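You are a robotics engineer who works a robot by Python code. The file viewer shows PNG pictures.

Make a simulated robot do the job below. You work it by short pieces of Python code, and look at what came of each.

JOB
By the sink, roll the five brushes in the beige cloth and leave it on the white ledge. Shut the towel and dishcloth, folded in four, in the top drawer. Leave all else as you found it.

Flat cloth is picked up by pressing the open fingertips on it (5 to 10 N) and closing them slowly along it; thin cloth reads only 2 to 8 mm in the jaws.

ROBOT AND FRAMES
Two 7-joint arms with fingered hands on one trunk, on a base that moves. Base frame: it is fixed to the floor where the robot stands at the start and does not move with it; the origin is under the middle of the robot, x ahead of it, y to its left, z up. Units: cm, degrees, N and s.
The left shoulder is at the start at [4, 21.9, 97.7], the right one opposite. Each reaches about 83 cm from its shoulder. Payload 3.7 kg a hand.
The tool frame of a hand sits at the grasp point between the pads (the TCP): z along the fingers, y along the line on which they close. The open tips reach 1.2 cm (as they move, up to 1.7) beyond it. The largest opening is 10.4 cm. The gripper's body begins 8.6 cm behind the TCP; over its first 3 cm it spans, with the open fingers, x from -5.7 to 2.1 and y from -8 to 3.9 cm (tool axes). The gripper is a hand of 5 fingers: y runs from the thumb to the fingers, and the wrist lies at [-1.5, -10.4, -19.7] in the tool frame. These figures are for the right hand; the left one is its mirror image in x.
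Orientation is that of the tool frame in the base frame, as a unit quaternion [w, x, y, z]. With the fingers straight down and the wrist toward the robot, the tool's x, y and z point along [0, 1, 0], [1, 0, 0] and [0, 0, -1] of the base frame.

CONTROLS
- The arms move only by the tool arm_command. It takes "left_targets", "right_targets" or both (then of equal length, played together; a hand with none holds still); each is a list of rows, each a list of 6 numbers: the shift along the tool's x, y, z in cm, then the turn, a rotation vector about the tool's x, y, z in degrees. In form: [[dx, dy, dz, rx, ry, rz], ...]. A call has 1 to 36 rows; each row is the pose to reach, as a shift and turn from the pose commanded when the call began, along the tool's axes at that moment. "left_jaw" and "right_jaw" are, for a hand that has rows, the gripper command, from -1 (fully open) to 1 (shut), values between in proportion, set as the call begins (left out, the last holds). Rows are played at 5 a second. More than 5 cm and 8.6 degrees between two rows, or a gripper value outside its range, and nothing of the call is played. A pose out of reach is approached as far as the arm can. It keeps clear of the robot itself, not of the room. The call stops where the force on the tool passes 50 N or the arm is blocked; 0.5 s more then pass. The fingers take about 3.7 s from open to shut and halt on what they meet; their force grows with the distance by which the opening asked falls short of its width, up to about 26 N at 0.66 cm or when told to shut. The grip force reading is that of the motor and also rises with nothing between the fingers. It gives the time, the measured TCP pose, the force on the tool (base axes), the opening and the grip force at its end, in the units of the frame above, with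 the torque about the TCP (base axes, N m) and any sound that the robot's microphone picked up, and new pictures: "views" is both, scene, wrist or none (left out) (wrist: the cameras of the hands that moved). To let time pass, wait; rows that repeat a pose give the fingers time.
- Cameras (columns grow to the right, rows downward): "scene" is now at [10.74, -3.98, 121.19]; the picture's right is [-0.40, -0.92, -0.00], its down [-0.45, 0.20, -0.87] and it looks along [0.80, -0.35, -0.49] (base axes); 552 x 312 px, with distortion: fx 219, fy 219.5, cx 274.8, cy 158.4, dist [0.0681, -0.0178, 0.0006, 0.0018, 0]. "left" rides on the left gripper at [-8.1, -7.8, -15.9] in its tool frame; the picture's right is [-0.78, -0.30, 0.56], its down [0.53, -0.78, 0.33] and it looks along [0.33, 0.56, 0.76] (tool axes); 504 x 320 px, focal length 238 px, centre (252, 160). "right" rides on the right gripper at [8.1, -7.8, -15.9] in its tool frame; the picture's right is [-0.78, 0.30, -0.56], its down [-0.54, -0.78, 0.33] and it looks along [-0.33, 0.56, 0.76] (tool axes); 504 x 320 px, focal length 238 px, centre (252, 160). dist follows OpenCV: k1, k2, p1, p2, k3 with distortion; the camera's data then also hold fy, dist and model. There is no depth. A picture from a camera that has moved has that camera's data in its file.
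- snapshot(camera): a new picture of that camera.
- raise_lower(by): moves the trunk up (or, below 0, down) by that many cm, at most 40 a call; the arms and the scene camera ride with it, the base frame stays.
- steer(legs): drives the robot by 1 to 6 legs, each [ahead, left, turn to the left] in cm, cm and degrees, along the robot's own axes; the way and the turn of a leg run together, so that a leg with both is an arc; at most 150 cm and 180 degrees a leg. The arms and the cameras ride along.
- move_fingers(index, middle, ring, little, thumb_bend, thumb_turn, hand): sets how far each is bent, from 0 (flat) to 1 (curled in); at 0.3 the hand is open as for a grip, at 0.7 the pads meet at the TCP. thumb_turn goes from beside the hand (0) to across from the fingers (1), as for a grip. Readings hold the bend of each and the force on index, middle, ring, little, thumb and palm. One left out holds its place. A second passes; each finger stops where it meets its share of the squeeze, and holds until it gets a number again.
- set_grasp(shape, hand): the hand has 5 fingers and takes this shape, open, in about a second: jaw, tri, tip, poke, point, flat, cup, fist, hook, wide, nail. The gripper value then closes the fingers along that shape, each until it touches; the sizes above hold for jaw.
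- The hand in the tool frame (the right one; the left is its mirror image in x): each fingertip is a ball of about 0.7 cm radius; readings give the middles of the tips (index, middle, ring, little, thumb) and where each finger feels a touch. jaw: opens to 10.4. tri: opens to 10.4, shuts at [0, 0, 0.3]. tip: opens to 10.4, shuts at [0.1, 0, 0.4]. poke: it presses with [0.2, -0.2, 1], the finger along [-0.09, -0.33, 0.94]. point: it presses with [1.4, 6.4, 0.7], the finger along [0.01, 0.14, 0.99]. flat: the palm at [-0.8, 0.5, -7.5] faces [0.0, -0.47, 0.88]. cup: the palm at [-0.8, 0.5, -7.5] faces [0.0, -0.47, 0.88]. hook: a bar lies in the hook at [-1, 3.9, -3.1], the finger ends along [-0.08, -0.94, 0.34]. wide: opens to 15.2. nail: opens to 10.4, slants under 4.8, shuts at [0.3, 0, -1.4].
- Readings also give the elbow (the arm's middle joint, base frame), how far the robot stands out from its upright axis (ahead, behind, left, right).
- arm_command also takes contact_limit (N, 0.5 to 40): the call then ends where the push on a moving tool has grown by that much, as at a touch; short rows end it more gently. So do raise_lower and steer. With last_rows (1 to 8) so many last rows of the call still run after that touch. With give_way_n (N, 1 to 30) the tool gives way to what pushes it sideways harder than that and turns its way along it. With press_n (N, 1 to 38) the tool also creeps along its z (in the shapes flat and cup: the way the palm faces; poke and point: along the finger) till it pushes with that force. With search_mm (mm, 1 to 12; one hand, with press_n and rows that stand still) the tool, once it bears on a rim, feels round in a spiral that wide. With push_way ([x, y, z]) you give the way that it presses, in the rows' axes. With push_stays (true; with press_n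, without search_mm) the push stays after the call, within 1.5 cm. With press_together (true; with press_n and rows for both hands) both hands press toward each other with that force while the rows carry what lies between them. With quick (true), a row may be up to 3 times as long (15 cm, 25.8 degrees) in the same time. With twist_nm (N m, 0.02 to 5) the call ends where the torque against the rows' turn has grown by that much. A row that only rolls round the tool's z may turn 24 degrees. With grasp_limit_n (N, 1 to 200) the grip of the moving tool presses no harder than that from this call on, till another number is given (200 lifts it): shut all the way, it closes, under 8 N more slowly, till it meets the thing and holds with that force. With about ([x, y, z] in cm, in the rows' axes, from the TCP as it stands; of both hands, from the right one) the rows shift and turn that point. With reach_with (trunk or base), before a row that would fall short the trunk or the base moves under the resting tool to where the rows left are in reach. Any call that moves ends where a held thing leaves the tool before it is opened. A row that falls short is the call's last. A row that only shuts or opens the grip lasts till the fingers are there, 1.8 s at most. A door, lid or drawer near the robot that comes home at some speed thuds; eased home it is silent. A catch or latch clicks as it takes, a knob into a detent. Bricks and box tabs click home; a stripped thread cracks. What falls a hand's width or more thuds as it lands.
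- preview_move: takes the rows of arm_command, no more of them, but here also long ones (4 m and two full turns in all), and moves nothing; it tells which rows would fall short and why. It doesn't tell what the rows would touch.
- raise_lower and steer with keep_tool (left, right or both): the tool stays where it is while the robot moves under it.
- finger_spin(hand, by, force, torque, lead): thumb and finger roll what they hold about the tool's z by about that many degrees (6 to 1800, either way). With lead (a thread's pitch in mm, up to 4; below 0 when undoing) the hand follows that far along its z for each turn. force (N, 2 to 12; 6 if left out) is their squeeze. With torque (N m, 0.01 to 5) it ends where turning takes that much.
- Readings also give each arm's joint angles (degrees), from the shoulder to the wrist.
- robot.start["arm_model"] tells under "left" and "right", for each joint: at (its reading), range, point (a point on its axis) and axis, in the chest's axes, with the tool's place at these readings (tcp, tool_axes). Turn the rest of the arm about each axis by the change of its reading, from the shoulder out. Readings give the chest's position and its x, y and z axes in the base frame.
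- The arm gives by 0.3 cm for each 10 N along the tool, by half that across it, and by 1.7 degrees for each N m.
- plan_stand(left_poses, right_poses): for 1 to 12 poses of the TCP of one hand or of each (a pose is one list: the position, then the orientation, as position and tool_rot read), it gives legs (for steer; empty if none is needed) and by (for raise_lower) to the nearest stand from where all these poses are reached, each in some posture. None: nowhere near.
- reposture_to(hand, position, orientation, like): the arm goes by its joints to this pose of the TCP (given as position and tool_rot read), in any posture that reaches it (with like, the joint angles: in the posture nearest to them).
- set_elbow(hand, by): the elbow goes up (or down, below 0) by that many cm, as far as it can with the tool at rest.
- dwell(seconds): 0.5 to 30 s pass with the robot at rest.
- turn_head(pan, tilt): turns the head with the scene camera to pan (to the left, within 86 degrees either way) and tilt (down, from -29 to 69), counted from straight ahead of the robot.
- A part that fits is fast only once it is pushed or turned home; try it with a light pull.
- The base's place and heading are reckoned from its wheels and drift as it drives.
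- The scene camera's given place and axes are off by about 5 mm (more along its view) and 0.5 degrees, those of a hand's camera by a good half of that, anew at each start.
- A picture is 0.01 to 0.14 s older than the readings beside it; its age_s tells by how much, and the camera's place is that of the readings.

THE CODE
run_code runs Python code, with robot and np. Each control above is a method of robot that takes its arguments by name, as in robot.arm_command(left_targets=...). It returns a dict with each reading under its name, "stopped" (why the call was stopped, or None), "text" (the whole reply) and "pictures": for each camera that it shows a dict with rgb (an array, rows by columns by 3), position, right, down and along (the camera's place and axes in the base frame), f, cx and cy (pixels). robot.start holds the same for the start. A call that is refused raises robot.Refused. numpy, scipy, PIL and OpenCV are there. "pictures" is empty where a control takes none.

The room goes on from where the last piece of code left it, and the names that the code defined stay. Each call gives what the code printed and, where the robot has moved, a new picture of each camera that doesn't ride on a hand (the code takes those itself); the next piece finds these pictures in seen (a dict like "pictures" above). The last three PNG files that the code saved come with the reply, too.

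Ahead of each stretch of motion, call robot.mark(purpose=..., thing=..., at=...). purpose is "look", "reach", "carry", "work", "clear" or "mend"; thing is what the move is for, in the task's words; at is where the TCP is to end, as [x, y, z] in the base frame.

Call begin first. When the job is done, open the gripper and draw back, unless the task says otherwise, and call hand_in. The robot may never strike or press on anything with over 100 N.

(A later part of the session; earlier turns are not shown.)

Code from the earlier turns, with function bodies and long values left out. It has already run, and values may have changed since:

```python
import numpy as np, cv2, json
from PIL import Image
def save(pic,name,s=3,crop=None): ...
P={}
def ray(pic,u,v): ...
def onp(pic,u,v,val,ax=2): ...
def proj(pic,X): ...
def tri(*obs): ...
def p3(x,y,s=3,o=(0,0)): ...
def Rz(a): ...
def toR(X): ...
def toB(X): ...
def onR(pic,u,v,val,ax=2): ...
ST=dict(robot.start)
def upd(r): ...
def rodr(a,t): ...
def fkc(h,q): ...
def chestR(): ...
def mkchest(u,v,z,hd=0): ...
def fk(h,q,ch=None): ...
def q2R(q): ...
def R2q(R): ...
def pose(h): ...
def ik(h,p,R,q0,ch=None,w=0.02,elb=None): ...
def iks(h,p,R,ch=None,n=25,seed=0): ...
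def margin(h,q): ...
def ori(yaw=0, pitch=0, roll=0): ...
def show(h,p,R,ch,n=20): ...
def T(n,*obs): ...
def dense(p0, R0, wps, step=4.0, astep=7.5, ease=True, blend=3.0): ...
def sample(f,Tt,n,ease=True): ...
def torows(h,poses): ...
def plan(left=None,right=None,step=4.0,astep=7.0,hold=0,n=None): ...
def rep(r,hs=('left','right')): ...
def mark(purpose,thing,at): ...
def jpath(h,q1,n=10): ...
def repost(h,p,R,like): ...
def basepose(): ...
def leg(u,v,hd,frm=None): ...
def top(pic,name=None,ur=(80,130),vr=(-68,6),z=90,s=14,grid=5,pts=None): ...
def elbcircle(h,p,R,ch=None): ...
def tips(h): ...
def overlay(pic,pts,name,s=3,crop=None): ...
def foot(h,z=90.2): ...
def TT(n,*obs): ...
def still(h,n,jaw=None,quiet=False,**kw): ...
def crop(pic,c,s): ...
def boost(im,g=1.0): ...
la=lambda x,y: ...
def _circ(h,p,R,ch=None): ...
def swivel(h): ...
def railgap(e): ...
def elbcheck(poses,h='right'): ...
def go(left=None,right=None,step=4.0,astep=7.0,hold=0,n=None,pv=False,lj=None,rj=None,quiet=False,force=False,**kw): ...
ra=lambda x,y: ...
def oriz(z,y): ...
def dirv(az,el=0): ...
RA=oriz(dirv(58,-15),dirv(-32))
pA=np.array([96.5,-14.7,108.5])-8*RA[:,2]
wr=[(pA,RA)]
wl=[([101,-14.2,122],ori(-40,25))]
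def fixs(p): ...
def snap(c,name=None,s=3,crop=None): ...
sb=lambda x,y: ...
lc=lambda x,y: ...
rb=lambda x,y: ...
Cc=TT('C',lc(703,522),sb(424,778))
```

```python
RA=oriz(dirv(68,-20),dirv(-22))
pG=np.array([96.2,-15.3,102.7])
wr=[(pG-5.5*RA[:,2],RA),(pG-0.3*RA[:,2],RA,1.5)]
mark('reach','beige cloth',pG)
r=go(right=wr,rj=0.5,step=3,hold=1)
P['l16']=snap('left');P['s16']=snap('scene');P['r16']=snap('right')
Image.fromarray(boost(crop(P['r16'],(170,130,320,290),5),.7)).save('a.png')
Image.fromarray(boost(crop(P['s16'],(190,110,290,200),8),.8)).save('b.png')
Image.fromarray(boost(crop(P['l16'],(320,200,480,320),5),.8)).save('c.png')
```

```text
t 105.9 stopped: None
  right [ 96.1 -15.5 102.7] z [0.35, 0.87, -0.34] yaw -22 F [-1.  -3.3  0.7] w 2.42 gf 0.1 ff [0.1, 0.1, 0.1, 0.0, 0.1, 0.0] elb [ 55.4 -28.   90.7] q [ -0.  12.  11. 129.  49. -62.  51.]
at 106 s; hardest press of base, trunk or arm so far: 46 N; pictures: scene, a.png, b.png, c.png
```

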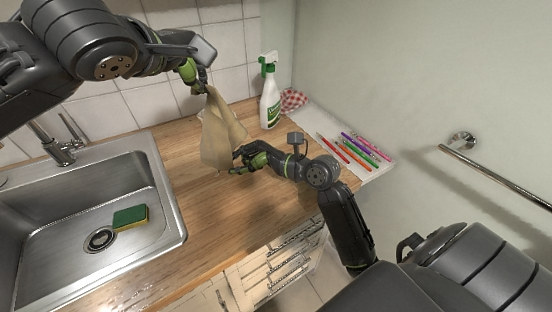

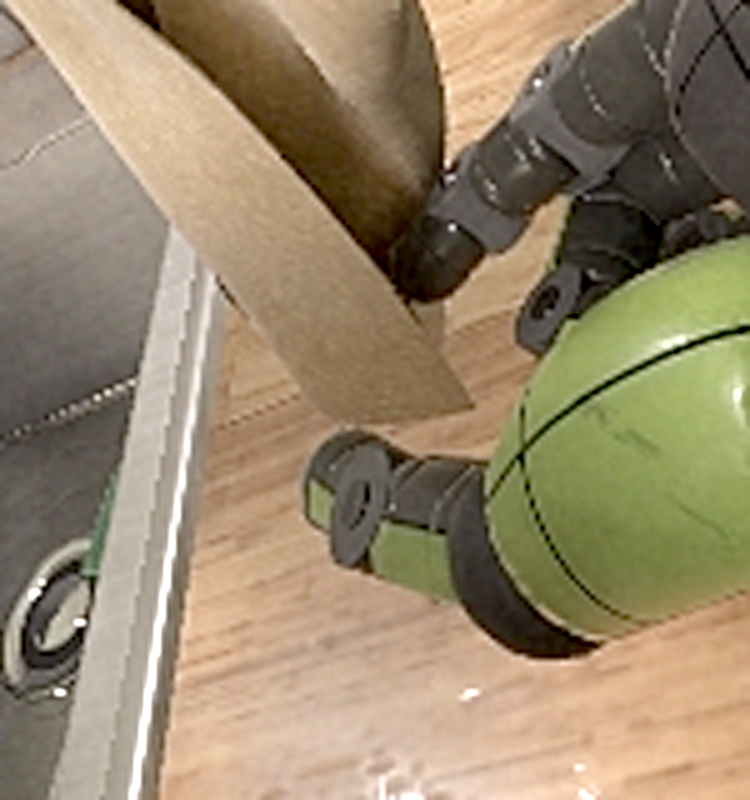

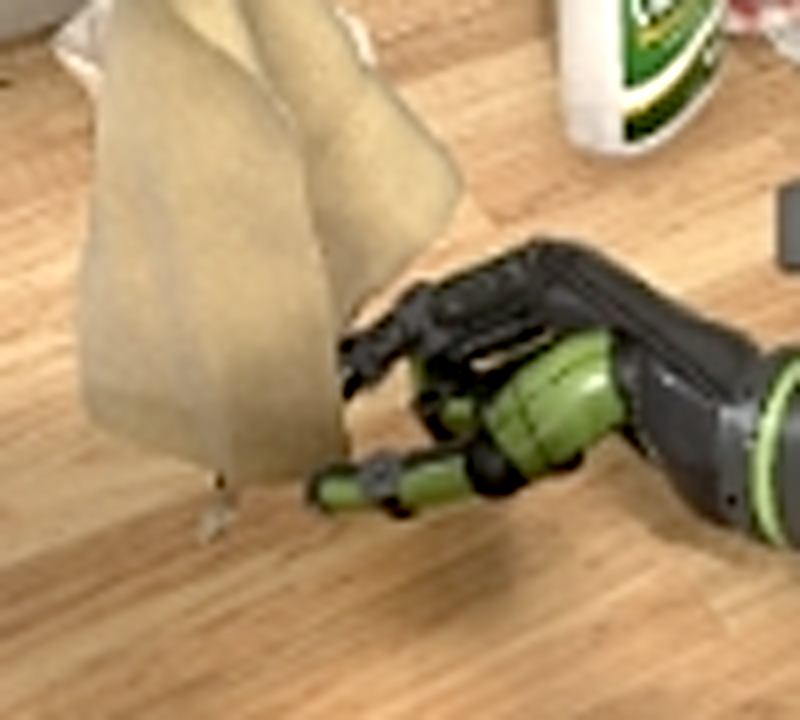

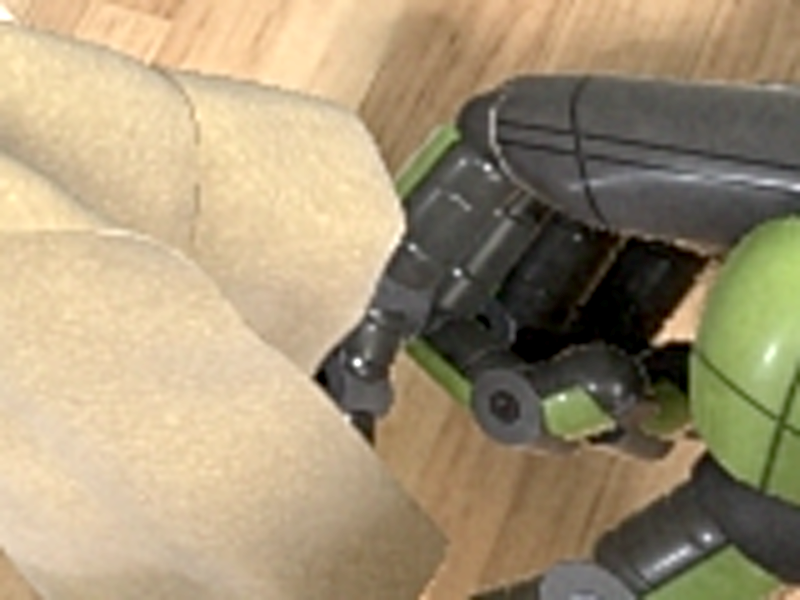

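```python
p,R=pose('right')
r=go(right=[(p+0.5*R[:,2],R)],rj=1,hold=6)
snap('right','c.png',4,(170,130,320,290))
mark('work','beige cloth',[99.5,-25,118])
wl=[([100,-6,118],ori(-35,25))]
wr=[([97,-24,108],oriz(dirv(55,-45),dirv(-5))),([99.5,-25,118],ori(25,25))]
go(left=wl,right=wr,pv=True)
r=go(left=wl,right=wr,step=3,hold=3)
P['l17']=snap('left');P['s17']=snap('scene');P['r17']=snap('right')
Image.fromarray(boost(crop(P['s17'],(130,60,330,220),5),.8)).save('b.png')
save(P['r17'],'a.png',2)
```

```text
t 109.6 stopped: None
  right [ 96.4 -15.  102.6] z [0.35, 0.87, -0.34] yaw -22 F [-1.1 -3.2  1. ] w 0.0 gf 25.8 ff [0.0, 0.1, 0.1, 0.1, 0.1, 0.0] elb [ 55.6 -27.7  90.7] q [  0.  12.  11. 129.  48. -62.  51.]
swivel, rail gap now, with drift: (13, np.float64(16.0), np.float64(9.8))
13 rows: every row is in reach
t 113.8 stopped: None
  left [100.  -6. 118.] z [0.35, -0.24, -0.91] yaw -35 F [-1.   0.5 -0.2] w 0.0 gf 25.5 ff [0.1, 0.1, 0.0, 0.1, 0.1, 0.1] elb [ 83.5  33.3 122.3] q [ 90.  23. -71. 111.  47. -70.  55.]
  right [ 99.5 -25.  118. ] z [0.38, 0.18, -0.91] yaw 25 F [-0.1  0.1  0.6] w 0.0 gf 3.5 ff [0.0, 0.1, 0.1, 0.0, 0.1, 0.0] elb [ 69.9 -44.6 108.1] q [ 45.  48.  -4. 119.  65. -84.  11.]
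at 114 s; hardest press of base, trunk or arm so far: 46 N; pictures: scene, c.png, b.png, a.png
```

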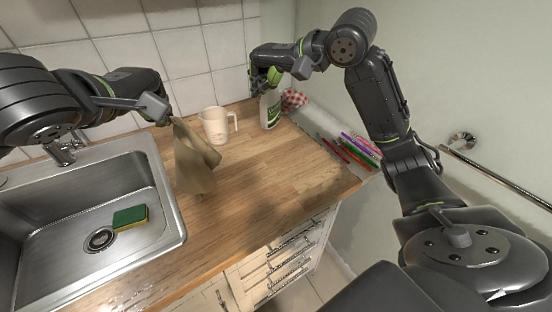

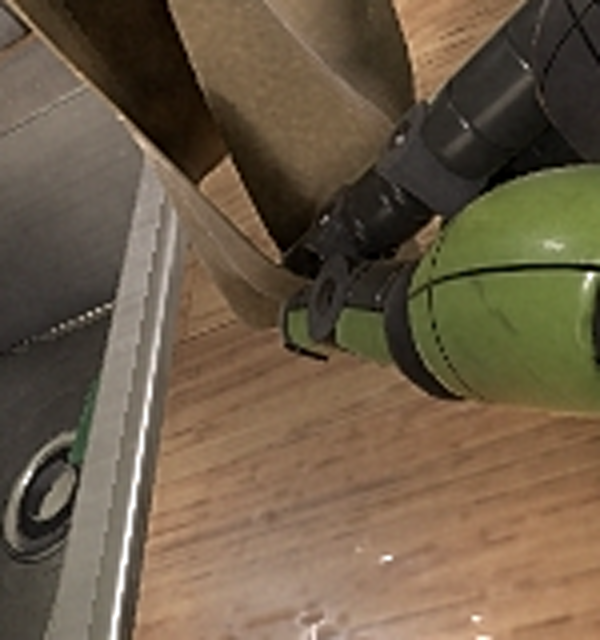

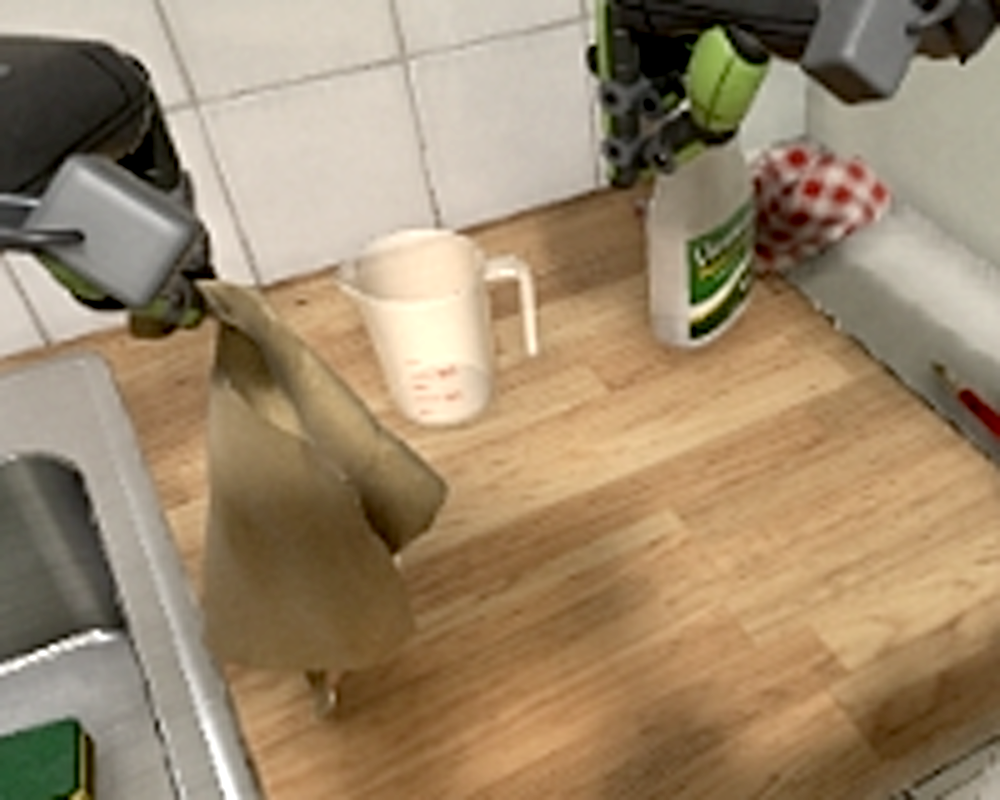

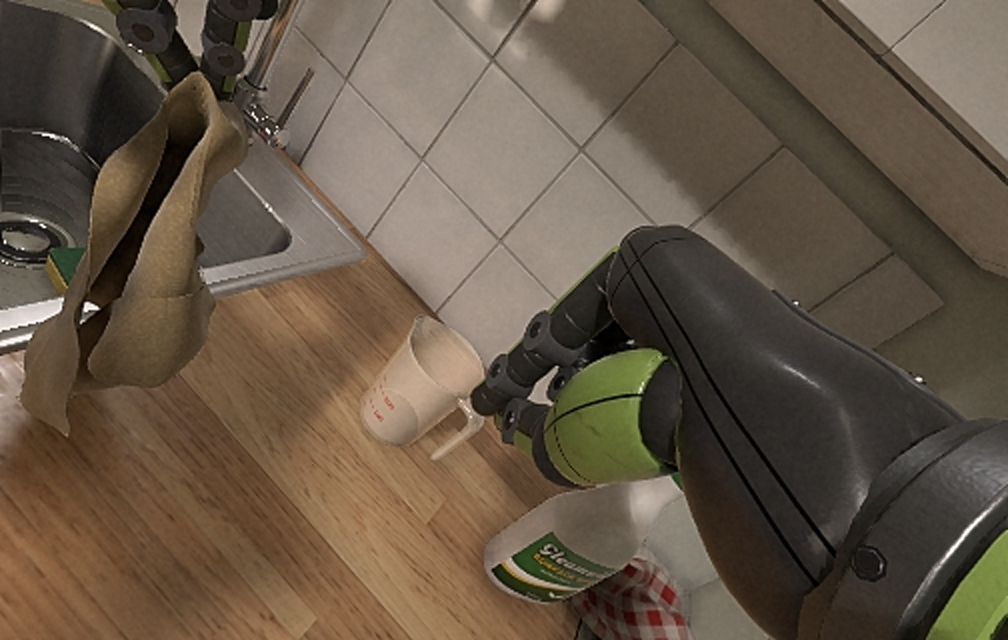

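```python
print(ST['right_fingertips'])
mark('mend','beige cloth',[94,-21,106])
upd(robot.set_grasp(shape='tri',hand='right'))
RA=oriz(dirv(66,-25),dirv(-24))
wl=[([102,-12,122],ori(-38,25))]
wr=[([94.5,-22,107.5],RA)]
r=go(left=wl,right=wr,rj=0.35,step=3,hold=3)
P['l18']=snap('left');P['s18']=snap('scene');P['r18']=snap('right')
Image.fromarray(boost(crop(P['r18'],(100,100,320,300),4),.7)).save('a.png')
Image.fromarray(boost(crop(P['s18'],(180,90,290,200),8),.8)).save('b.png')
Image.fromarray(boost(crop(P['l18'],(260,170,480,320),4),.8)).save('c.png')
```

```text
[[0.47, -0.3, 0.17], [-0.88, -0.33, -4.78], [-2.51, -0.57, -5.71], [-3.62, -0.79, -6.25], [-0.59, -0.1, 0.02]]
t 118.8 stopped: None
  left [102. -12. 122.] z [0.33, -0.26, -0.91] yaw -38 F [-0.6  0.2 -0.2] w 0.0 gf 25.5 ff [0.1, 0.0, 0.0, 0.1, 0.0, 0.0] elb [ 84.9  27.2 124.9] q [ 95.  11. -69.  96.  52. -68.  49.]
  right [ 94.5 -22.  107.5] z [0.37, 0.82, -0.42] yaw -24 F [-0.8 -3.1  0.9] w 3.3 gf 0.0 ff [0.0, 0.0, 0.0, 0.0, 0.1, 0.1] elb [ 57.4 -34.   92.9] q [  4.  23.  22. 133.  56. -74.  59.]
at 119 s; hardest press of base, trunk or arm so far: 46 N; pictures: scene, a.png, b.png, c.png
```

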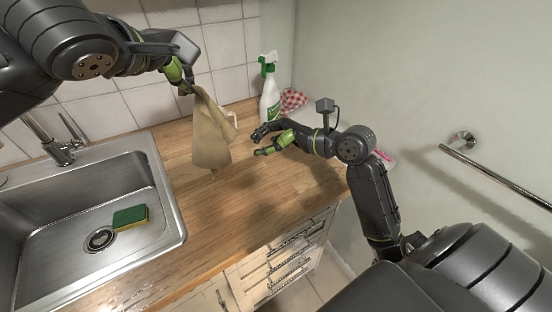

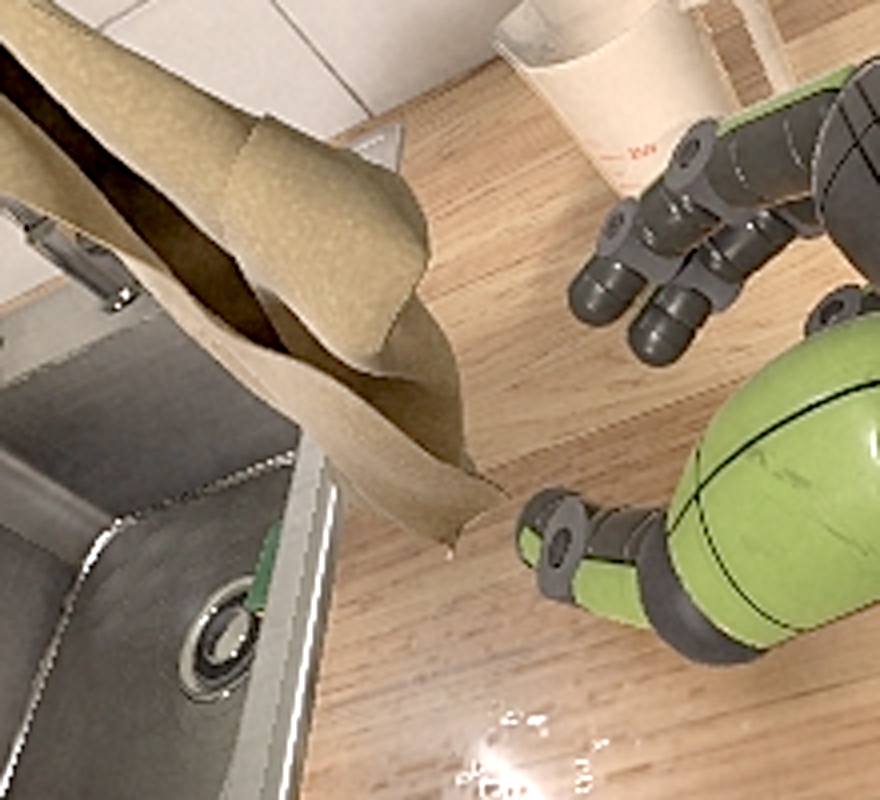

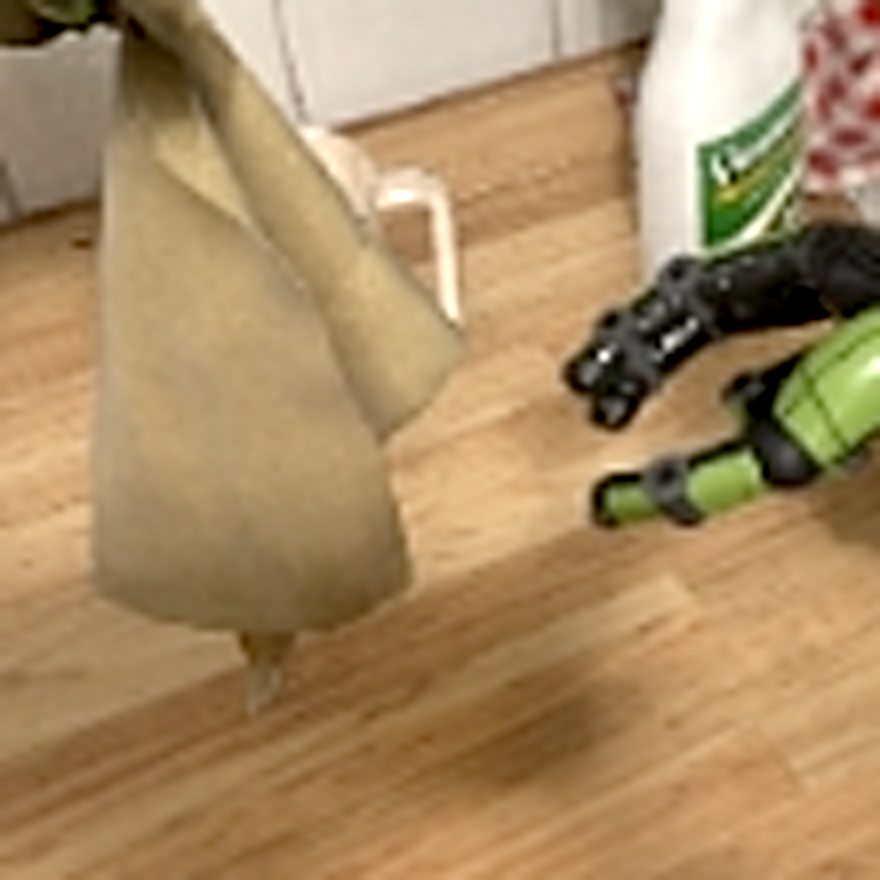

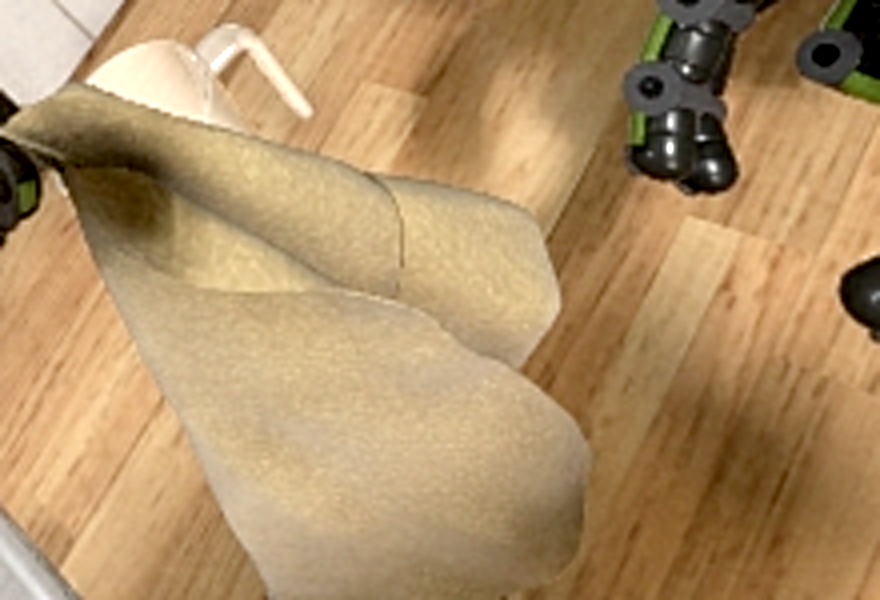

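```python
sb=lambda x,y:(P['s18'],*p3(x,y,8,(180,90))); lc=lambda x,y:(P['l18'],*p3(x,y,4,(260,170))); rb=lambda x,y:(P['r18'],*p3(x,y,4,(100,100)))
Cc=TT('C',lc(592,465),sb(412,585),rb(513,497))
TT('C2',sb(412,585),rb(513,497))
TT('edge',lc(520,368),sb(380,440),rb(385,415))
TT('bot',lc(545,585),sb(300,632),rb(460,530))
TT('D',sb(252,712),rb(450,558))
```

```text
C [ 98.6 -16.  100.8] [0.08, 0.09, 0.02]
C2 [ 98.5 -16.  100.9] [0.01, 0.01]
edge [ 98.1 -15.9 107. ] [0.23, 0.34, 0.54]
bot [ 99.5 -12.6  99.1] [0.39, 0.52, 0.3]
D [100.6 -10.3  95.9] [0.04, 0.04]
at 119 s; hardest press of base, trunk or arm so far: 46 N; pictures: none, as the robot has not moved
```

```python
RA=oriz(dirv(80,-20),dirv(-10))
pG=np.array([97.4,-13.8,103.4])
wr=[(pG-5.5*RA[:,2]+[.4,0,0],RA),(pG,RA,1.5)]
mark('mend','beige cloth',pG)
r=go(right=wr,rj=0.47,step=3,hold=1)
P['l16']=snap('left');P['s16']=snap('scene');P['r16']=snap('right')
Image.fromarray(boost(crop(P['r16'],(170,130,320,290),5),.7)).save('a.png')
Image.fromarray(boost(crop(P['s16'],(180,110,280,200),8),.8)).save('b.png')
```

```text
t 121.2 stopped: None
  right [ 97.4 -13.8 103.5] z [0.16, 0.93, -0.34] yaw -10 F [-0.9 -4.1  0.6] w 2.6 gf 0.1 ff [0.0, 0.0, 0.0, 0.0, 0.0, 0.0] elb [ 59.8 -30.5  91.9] q [  8.  17.   9. 120.  62. -67.  45.]
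at 122 s; hardest press of base, trunk or arm so far: 46 N; pictures: scene, a.png, b.png
```

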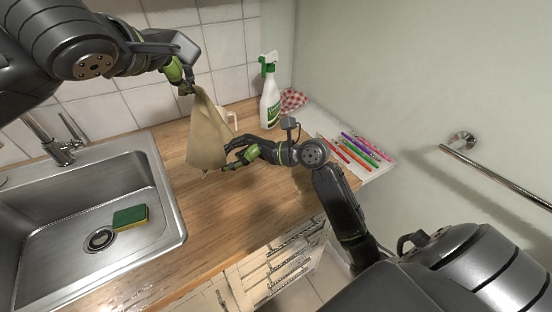

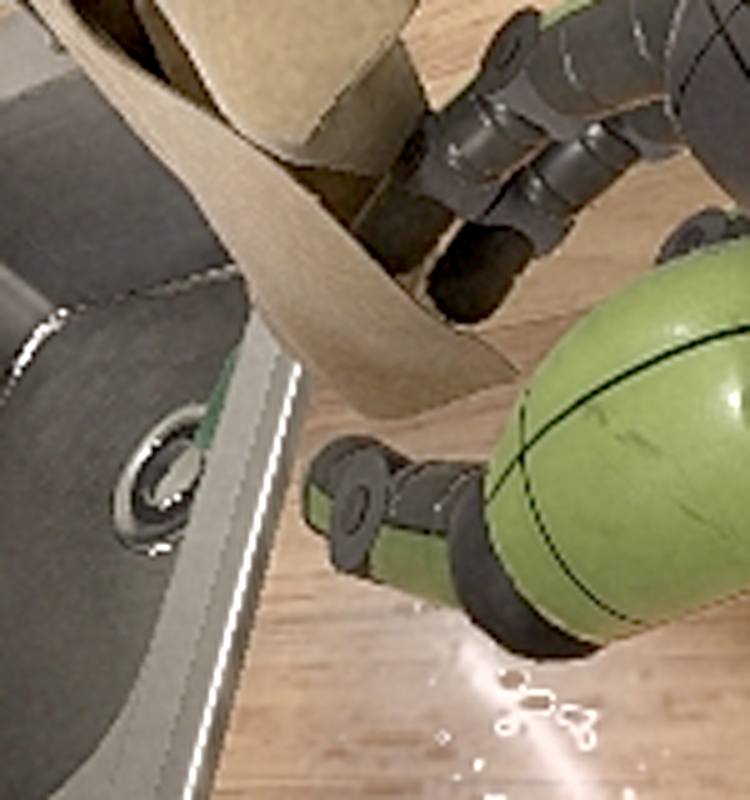

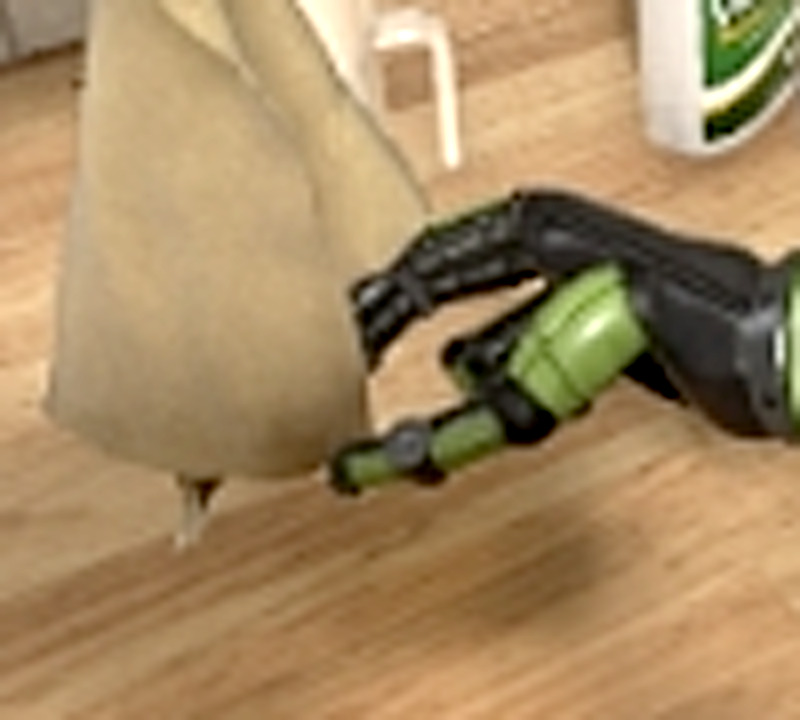

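```python
p,R=pose('right')
r=go(right=[(p+1.2*R[:,2]+[0.3,0,0.2],R)],rj=1,hold=6)
print(ST['right_fingertips'])
mark('work','beige cloth',[97,-20,108])
r=go(right=[([97,-19.5,108],oriz(dirv(70,-40),dirv(-5)))],step=2.5,hold=1)
P['s16']=snap('scene');P['r16']=snap('right')
Image.fromarray(boost(crop(P['r16'],(100,60,320,290),4),.7)).save('a.png')
Image.fromarray(boost(crop(P['s16'],(180,90,290,200),7),.8)).save('b.png')
```

```text
t 124.1 stopped: None
  right [ 98.  -12.7 103.2] z [0.16, 0.93, -0.34] yaw -10 F [-0.5 -4.3  2.3] w 0.0 gf 25.7 ff [0.1, 0.0, 0.1, 0.1, 0.0, 0.0] elb [ 60.1 -29.8  91.8] q [  9.  16.   7. 120.  60. -66.  45.]
[[0.86, 0.03, 0.42], [-0.88, 0.27, 0.57], [-2.5, -0.59, -6.49], [-3.69, -0.58, -6.96], [-0.02, -0.6, 0.32]]
t 125.8 stopped: None
  right [ 96.9 -19.5 108. ] z [0.26, 0.72, -0.64] yaw -14 F [-0.9 -2.4  0.4] w 0.0 gf 26.2 ff [0.1, 0.1, 0.1, 0.0, 0.0, 0.0] elb [ 63.2 -36.9  95.8] q [ 16.  29.   9. 129.  53. -79.  51.]
at 126 s; hardest press of base, trunk or arm so far: 46 N; pictures: scene, a.png, b.png
```

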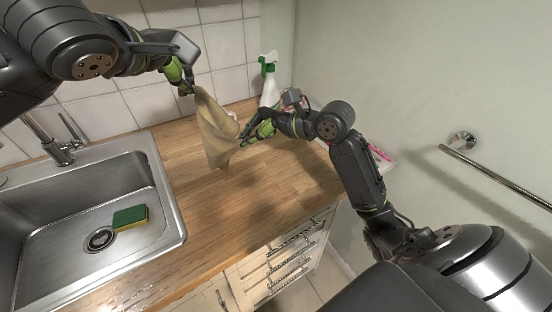

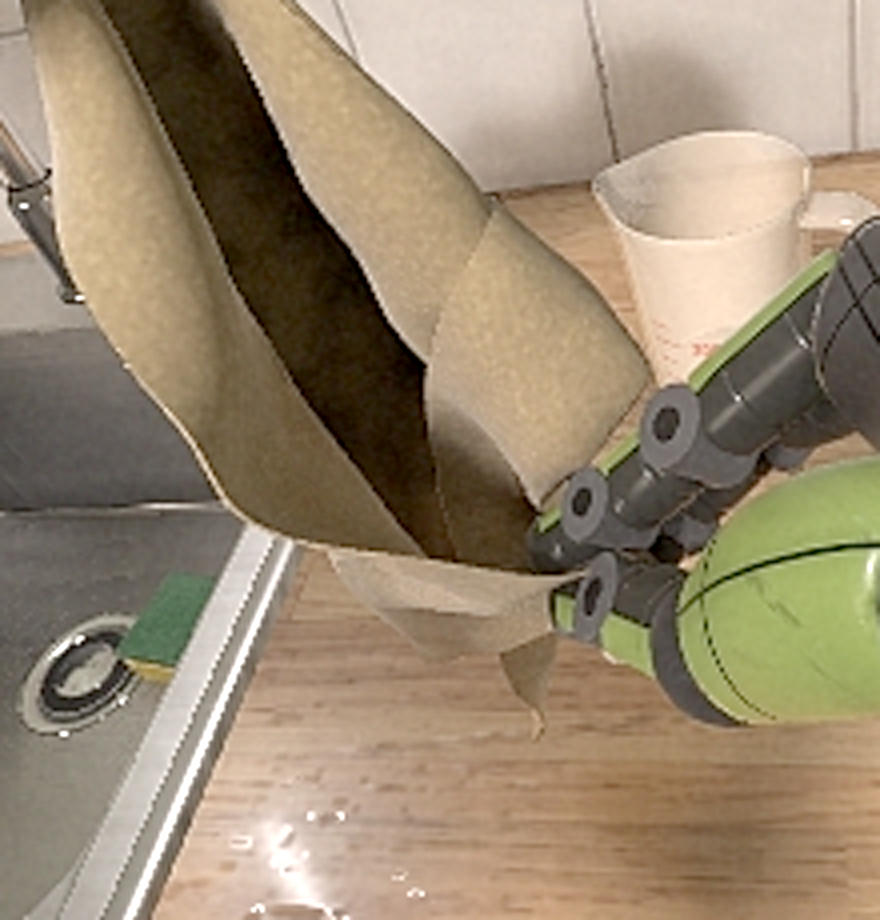

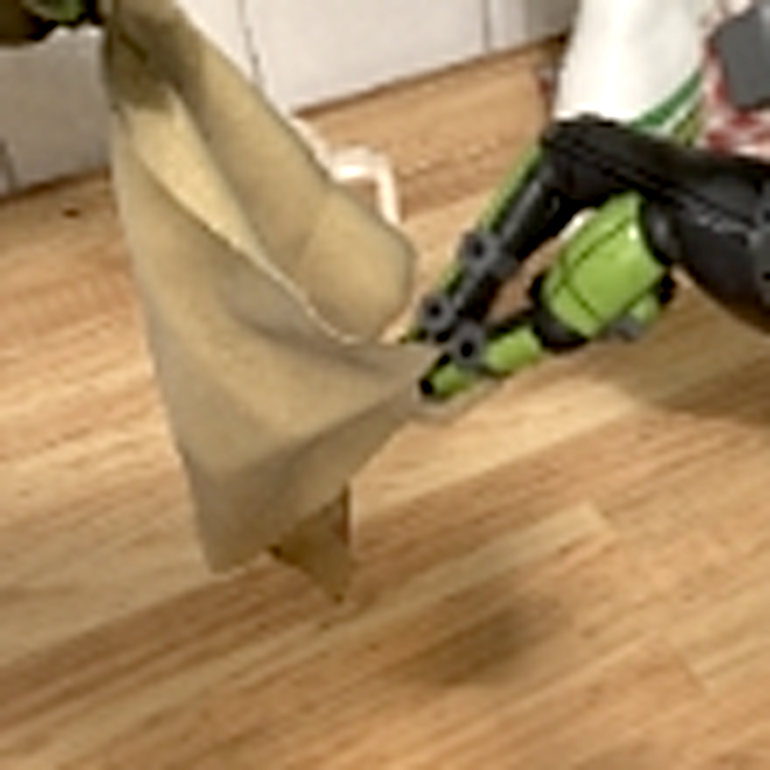

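```python
mark('work','beige cloth',[99.5,-25.3,119])
wl=[([100,-7,119],ori(-35,25))]
wr=[([99.5,-25.3,119],ori(25,25))]
r=go(left=wl,right=wr,step=2.5,astep=6,hold=3)
P['l17']=snap('left');P['s17']=snap('scene');P['r17']=snap('right')
Image.fromarray(boost(crop(P['s17'],(140,60,310,220),6),.8)).save('b.png')
save(P['r17'],'a.png',2); save(P['l17'],'c.png',2)
```

```text
t 129.9 stopped: None
  left [100.   -7.1 119. ] z [0.35, -0.24, -0.91] yaw -35 F [-0.8  0.1 -0.2] w 0.0 gf 25.9 ff [0.0, 0.0, 0.0, 0.0, 0.1, 0.0] elb [ 83.9  32.2 122.8] q [ 91.  20. -70. 109.  48. -71.  55.]
  right [ 99.5 -25.3 119. ] z [0.38, 0.18, -0.91] yaw 25 F [-0.   0.2  0.8] w 0.0 gf 26.3 ff [0.1, 0.0, 0.0, 0.0, 0.0, 0.0] elb [ 70.7 -44.2 108.3] q [ 47.  47.  -3. 119.  65. -86.  11.]
at 130 s; hardest press of base, trunk or arm so far: 46 N; pictures: scene, b.png, a.png, c.png
```

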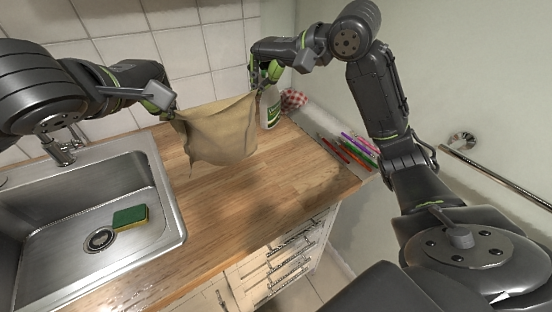

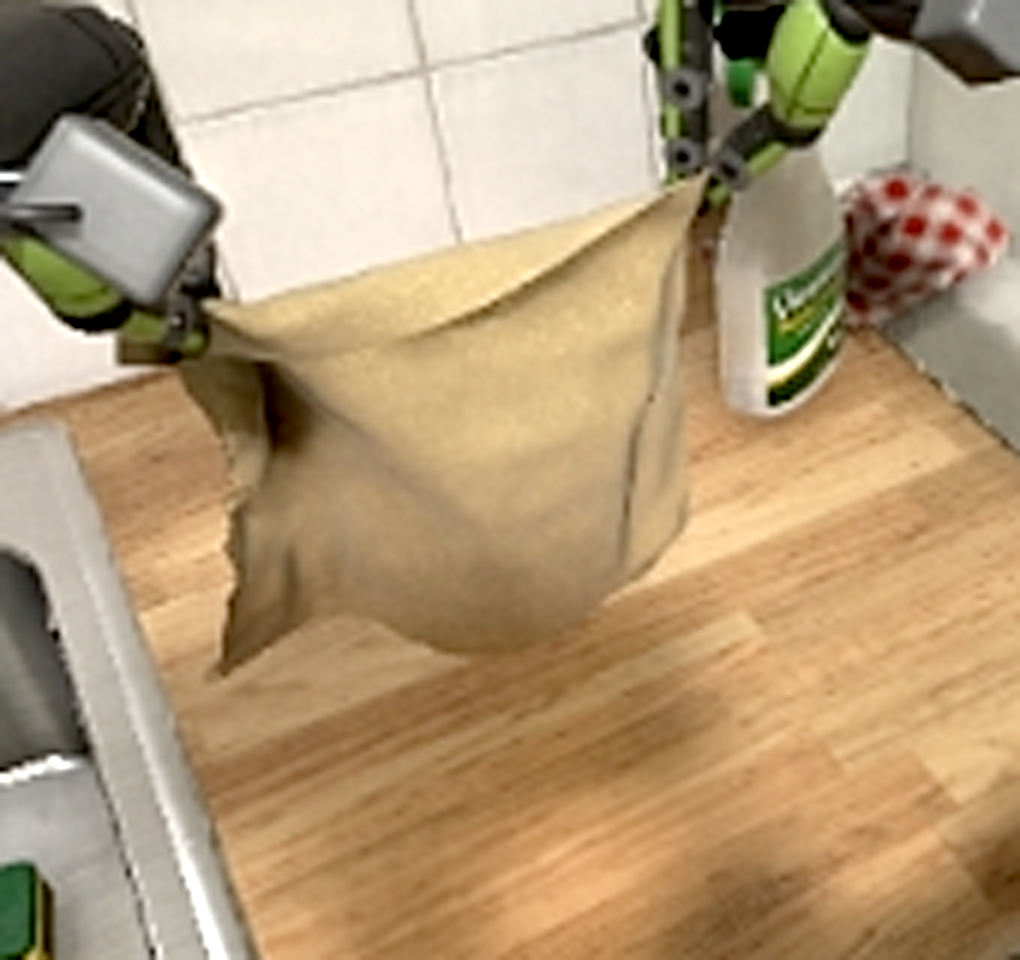

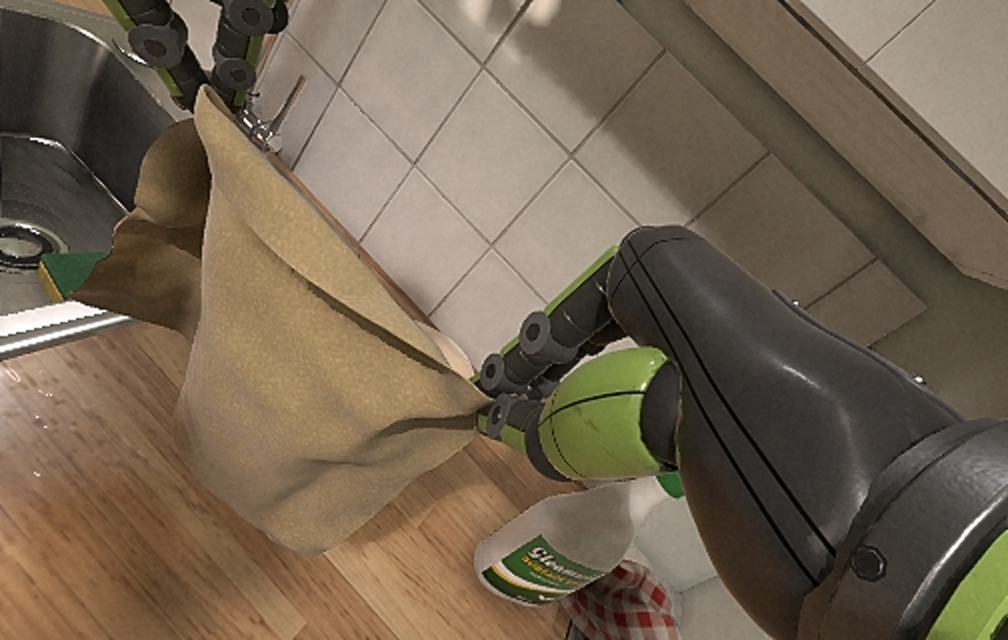

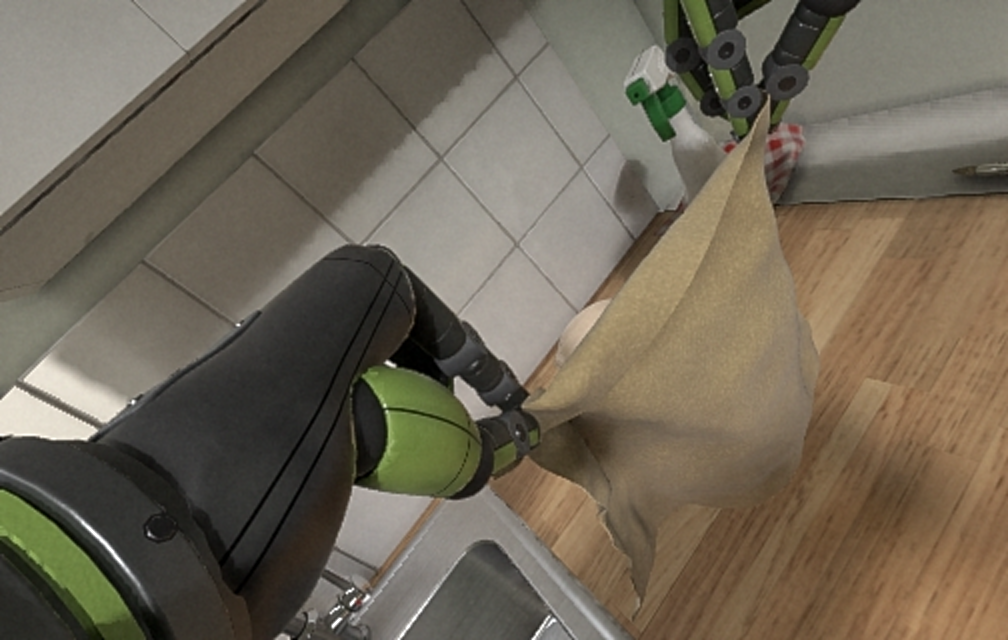

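```python
sb=lambda x,y:(P['s17'],*p3(x,y,6,(140,60))); lc=lambda x,y:(P['l17'],*p3(x,y,2)); rb=lambda x,y:(P['r17'],*p3(x,y,2))
TT('H',sb(218,678),lc(637,615),rb(72,296))
TT('A tip',sb(118,360),rb(135,205))
TT('bottom mid',sb(490,655),rb(180,450))
TT('bottom right',sb(688,520),rb(318,555))
Image.fromarray(boost(crop(P['s17'],(150,95,275,185),9),1.0)).save('b.png')
```

```text
H [100.9  -3.2 102.1] [0.31, 0.55, 0.84]
A tip [100.4  -5.6 114.5] [2.84, 2.84]
bottom mid [101.4 -13.7  97.1] [0.04, 0.04]
bottom right [102.1 -24.8  99.6] [0.08, 0.08]
at 130 s; hardest press of base, trunk or arm so far: 46 N; pictures: b.png
```

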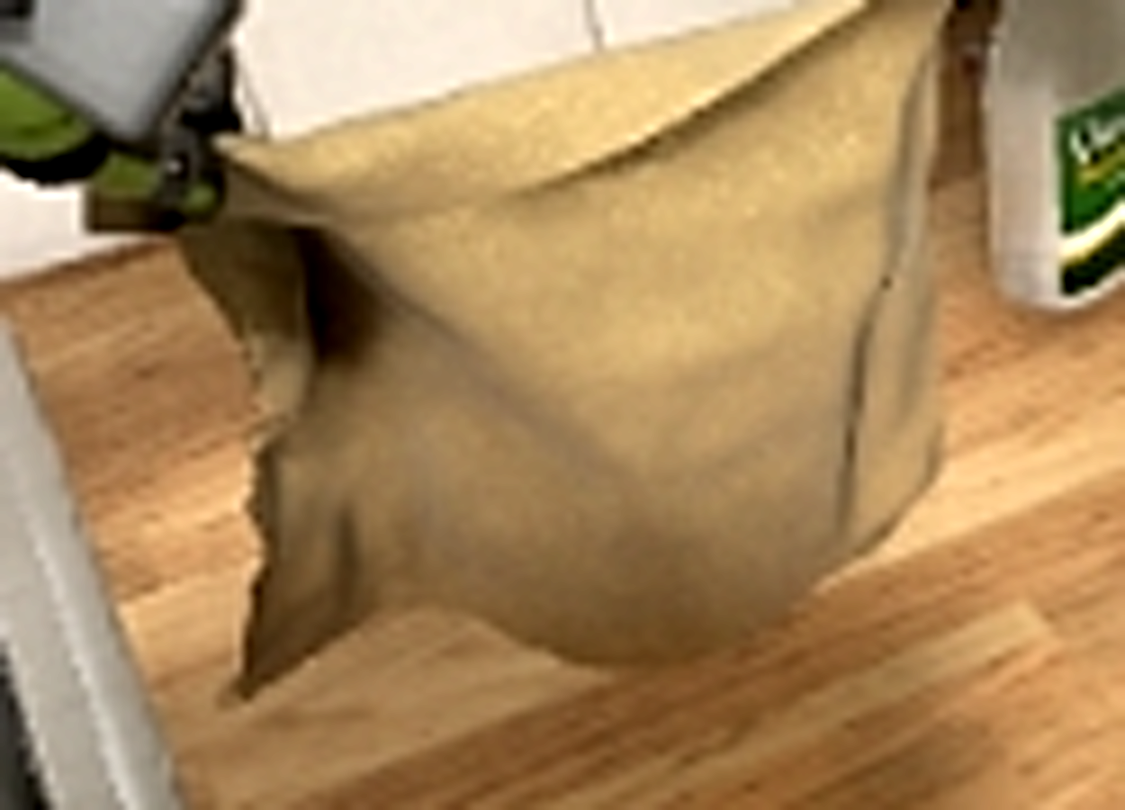

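```python
def two(u,z,vc=-19,half=9.2,pitch=25,yl=-30,yr=25): return ([u,vc+half,z],ori(yl,pitch)),([u,vc-half,z],ori(yr,pitch))
W=[two(107,114),two(104.5,109),two(91,98,pitch=22),two(87,95.5,pitch=18)]
wl=[w[0] for w in W]; wr=[w[1] for w in W]
go(left=wl,right=wr,pv=True,step=2.2)
mark('carry','beige cloth',wr[-1][0])
r=go(left=wl,right=wr,step=2.2,hold=1)
P['l19']=snap('left','c.png',2);P['s19']=snap('scene');P['r19']=snap('right','a.png',2)
top(P['s19'],'b.png',ur=(78,120),vr=(-45,5),z=91.2,s=18);
```

```text
swivel, rail gap now, with drift: (35, np.float64(7.5), np.float64(6.2))
18 rows: every row is in reach
t 133.0 stopped: stopped in row 3 (left hand): the force on the tool passed its limit at 85 N (the readings are from after the stop); the commanded pose is now the measured one
  left [101.3  -7.6 118.1] z [0.35, -0.24, -0.91] yaw -34 F [ 4.1 -2.3  2.3] w 0.0 gf 25.9 ff [0.1, 0.0, 0.1, 0.1, 0.0, 0.0] elb [ 84.1  31.5 122.3] q [ 90.  19. -71. 106.  46. -69.  55.]
  right [100.8 -25.7 118.1] z [0.38, 0.18, -0.9] yaw 25 F [-0.4 -0.6  0.6] w 0.0 gf 26.1 ff [0.1, 0.0, 0.0, 0.1, 0.1, 0.1] elb [ 70.7 -44.  107.9] q [ 46.  47.  -4. 116.  64. -84.   8.]
at 134 s; hardest force stop 85 N; hardest press of base, trunk or arm so far: 46 N; pictures: scene, c.png, a.png, b.png
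```

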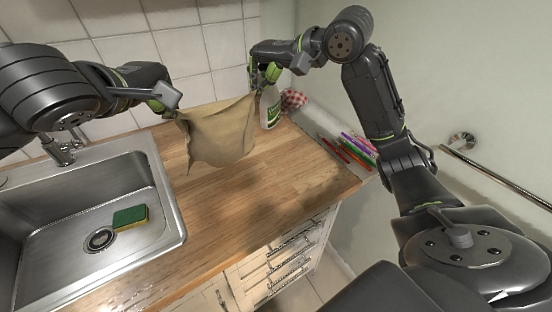

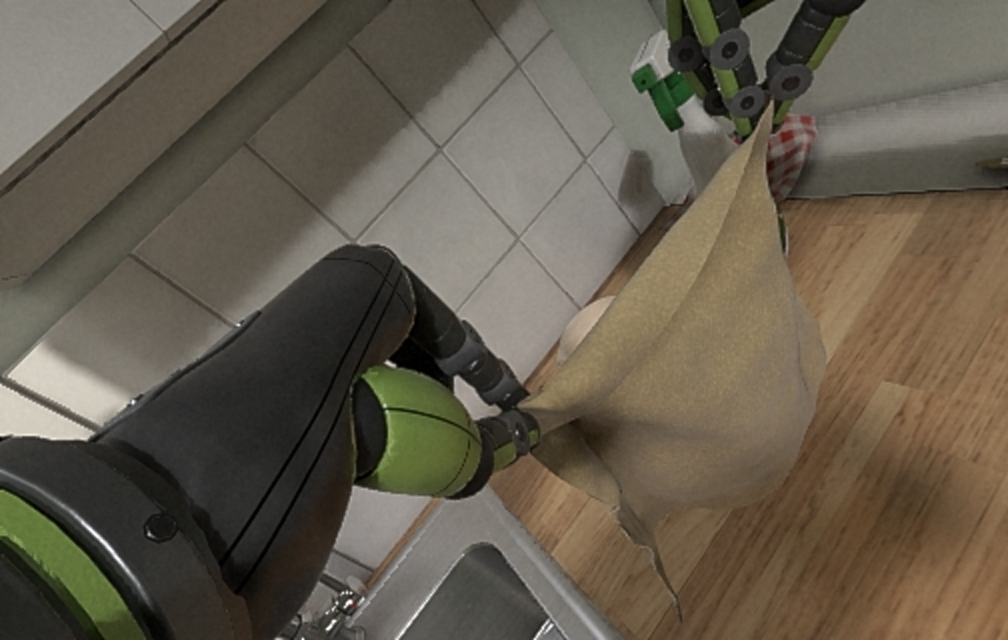

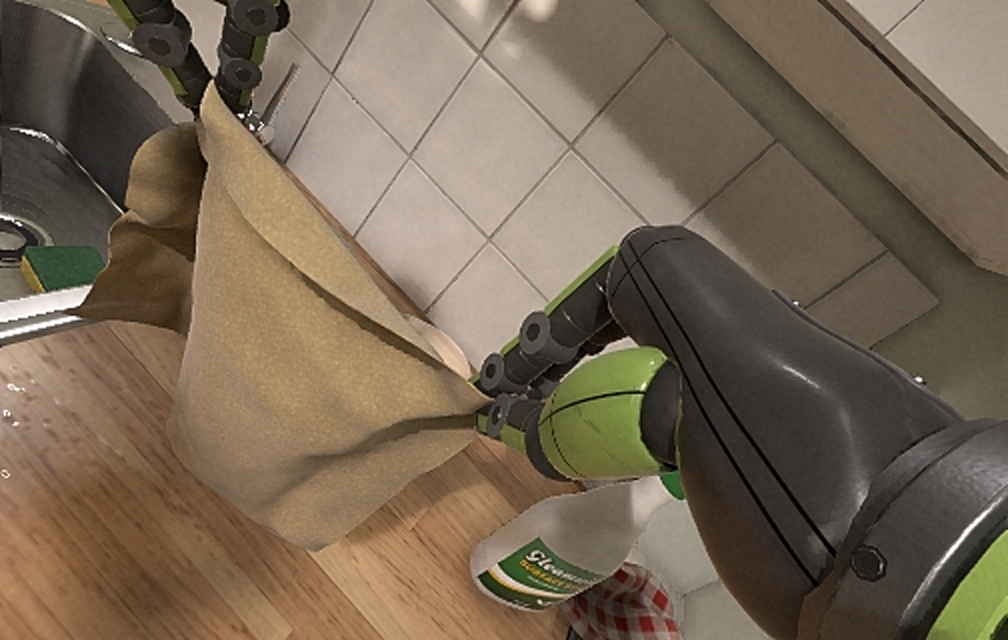

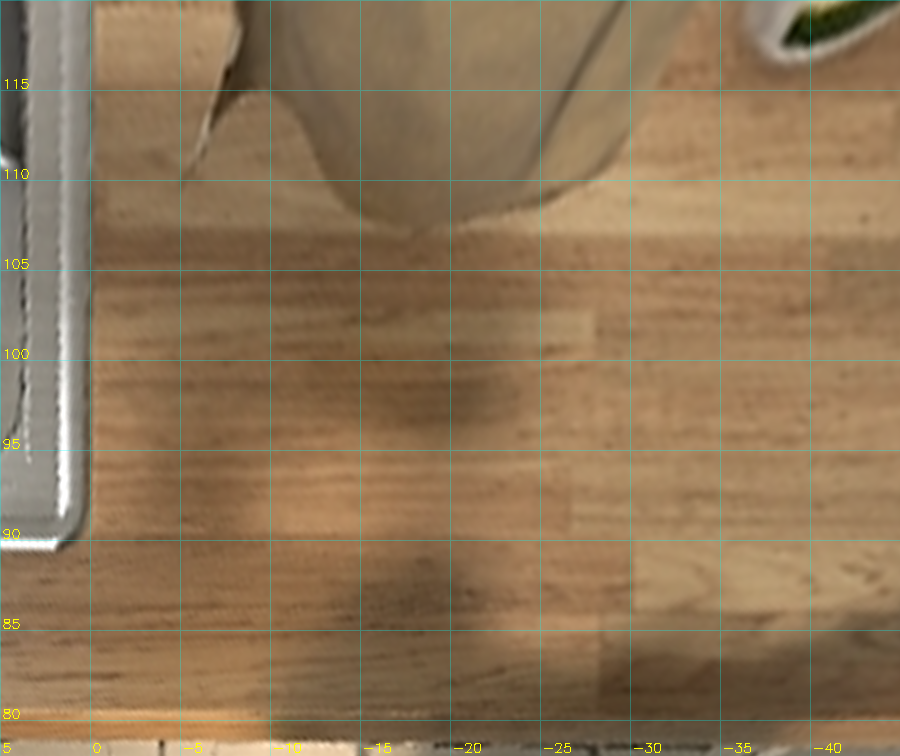

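```python
print(r['text'])
for i in range(3):
    r=upd(robot.dwell(seconds=0.5)); print(r['time_s'],toR(r['left_ft_force']),r['left_wrist_torque'],toR(r['right_ft_force']),r['left_gripper_force'],r['left_fingertips'][0],r['left_fingertips'][4])
P['l19']=snap('left');P['s19']=snap('scene');P['r19']=snap('right')
Image.fromarray(boost(crop(P['r19'],(20,0,170,180),6),.7)).save('a.png')
Image.fromarray(boost(crop(P['s19'],(130,70,230,185),8),.8)).save('b.png')
```

```text
time_s: 133.0
left_position: [98.96, -22.82, 118.1]
left_tool_rot: [0.199, 0.895, 0.391, 0.085]
left_ft_force: [3.7, -2.9, 2.3]
left_wrist_torque: [-0.02, -0.09, 0.1]
left_grip_width: 0.0
left_gripper_force: 25.9
left_shape: tip
left_bend: [0.67, 1.0, 1.0, 1.0, 0.71, 1.0]
left_finger forces: [0.1, 0.0, 0.1, 0.1, 0.0, 0.0]
left_fingertips: [[-0.09, 0.46, 0.58], [0.91, -0.22, -5.91], [2.53, -0.42, -6.62], [3.67, -0.63, -7.02], [0.01, -0.81, 0.28]]
left_joint angles: [90.0, 19.1, -70.9, 106.1, 46.0, -69.4, 54.8]
left_elbow: [87.89, 18.39, 122.31]
right_position: [95.76, -40.7, 118.06]
right_tool_rot: [0.13, 0.584, 0.782, 0.175]
right_ft_force: [-0.5, -0.5, 0.6]
right_wrist_torque: [0.05, 0.04, 0.01]
right_grip_width: 0.0
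right_gripper_force: 26.1
right_shape: tri
right_bend: [0.71, 0.71, 1.0, 1.0, 0.7, 1.0]
right_finger forces: [0.1, 0.0, 0.0, 0.1, 0.1, 0.1]
right_fingertips: [[0.92, 0.01, 0.29], [-0.87, 0.23, 0.45], [-2.48, -0.43, -6.66], [-3.72, -0.49, -7.13], [0.01, -0.51, 0.27]]
right_joint angles: [45.9, 46.9, -4.2, 116.2, 64.1, -83.7, 8.4]
right_elbow: [63.2, -54.2, 107.9]
left joints allow a turn about the tool's z of: [180.0, -140.0]
right joints allow a turn about the tool's z of: [150.0, -180.0]
trunk travel left (down, up): [-45.3, 1.8]
robot x, y, heading: [49.01, -6.49, -8.6]
stands out: [55.0, 30.0, 37.0, 53.0]
chest position: [49.31, -6.81, 121.58]
chest axes: [[0.9887, -0.1497, -0.002], [0.1498, 0.9887, 0.0012], [0.0018, -0.0015, 1.0]]
head pan, tilt: [-32.0, 45.0]
hardest press of base, trunk or arm so far: 46 N
stops so far: 2, the hardest at 85 N
stopped in row 3 (left hand): the force on the tool passed its limit at 85 N (the readings are from after the stop); the commanded pose is now the measured one
135.6 [-0.9 -0.1 -0.4] [-0.04, -0.11, 0.06] [-0.  -0.5  0.4] 25.9 [-0.18, 0.7, 0.48] [0.04, -0.58, 0.3]
136.2 [-0.8 -0.1 -0.3] [-0.03, -0.1, 0.06] [-0.  -0.4  0.5] 26.0 [-0.18, 0.7, 0.48] [0.04, -0.58, 0.3]
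136.8 [-0.7 -0.  -0.4] [-0.05, -0.1, 0.04] [ 0.1 -0.4  0.6] 26.4 [-0.18, 0.7, 0.48] [0.04, -0.58, 0.3]
at 137 s; hardest press of base, trunk or arm so far: 46 N; pictures: scene, a.png, b.png
```

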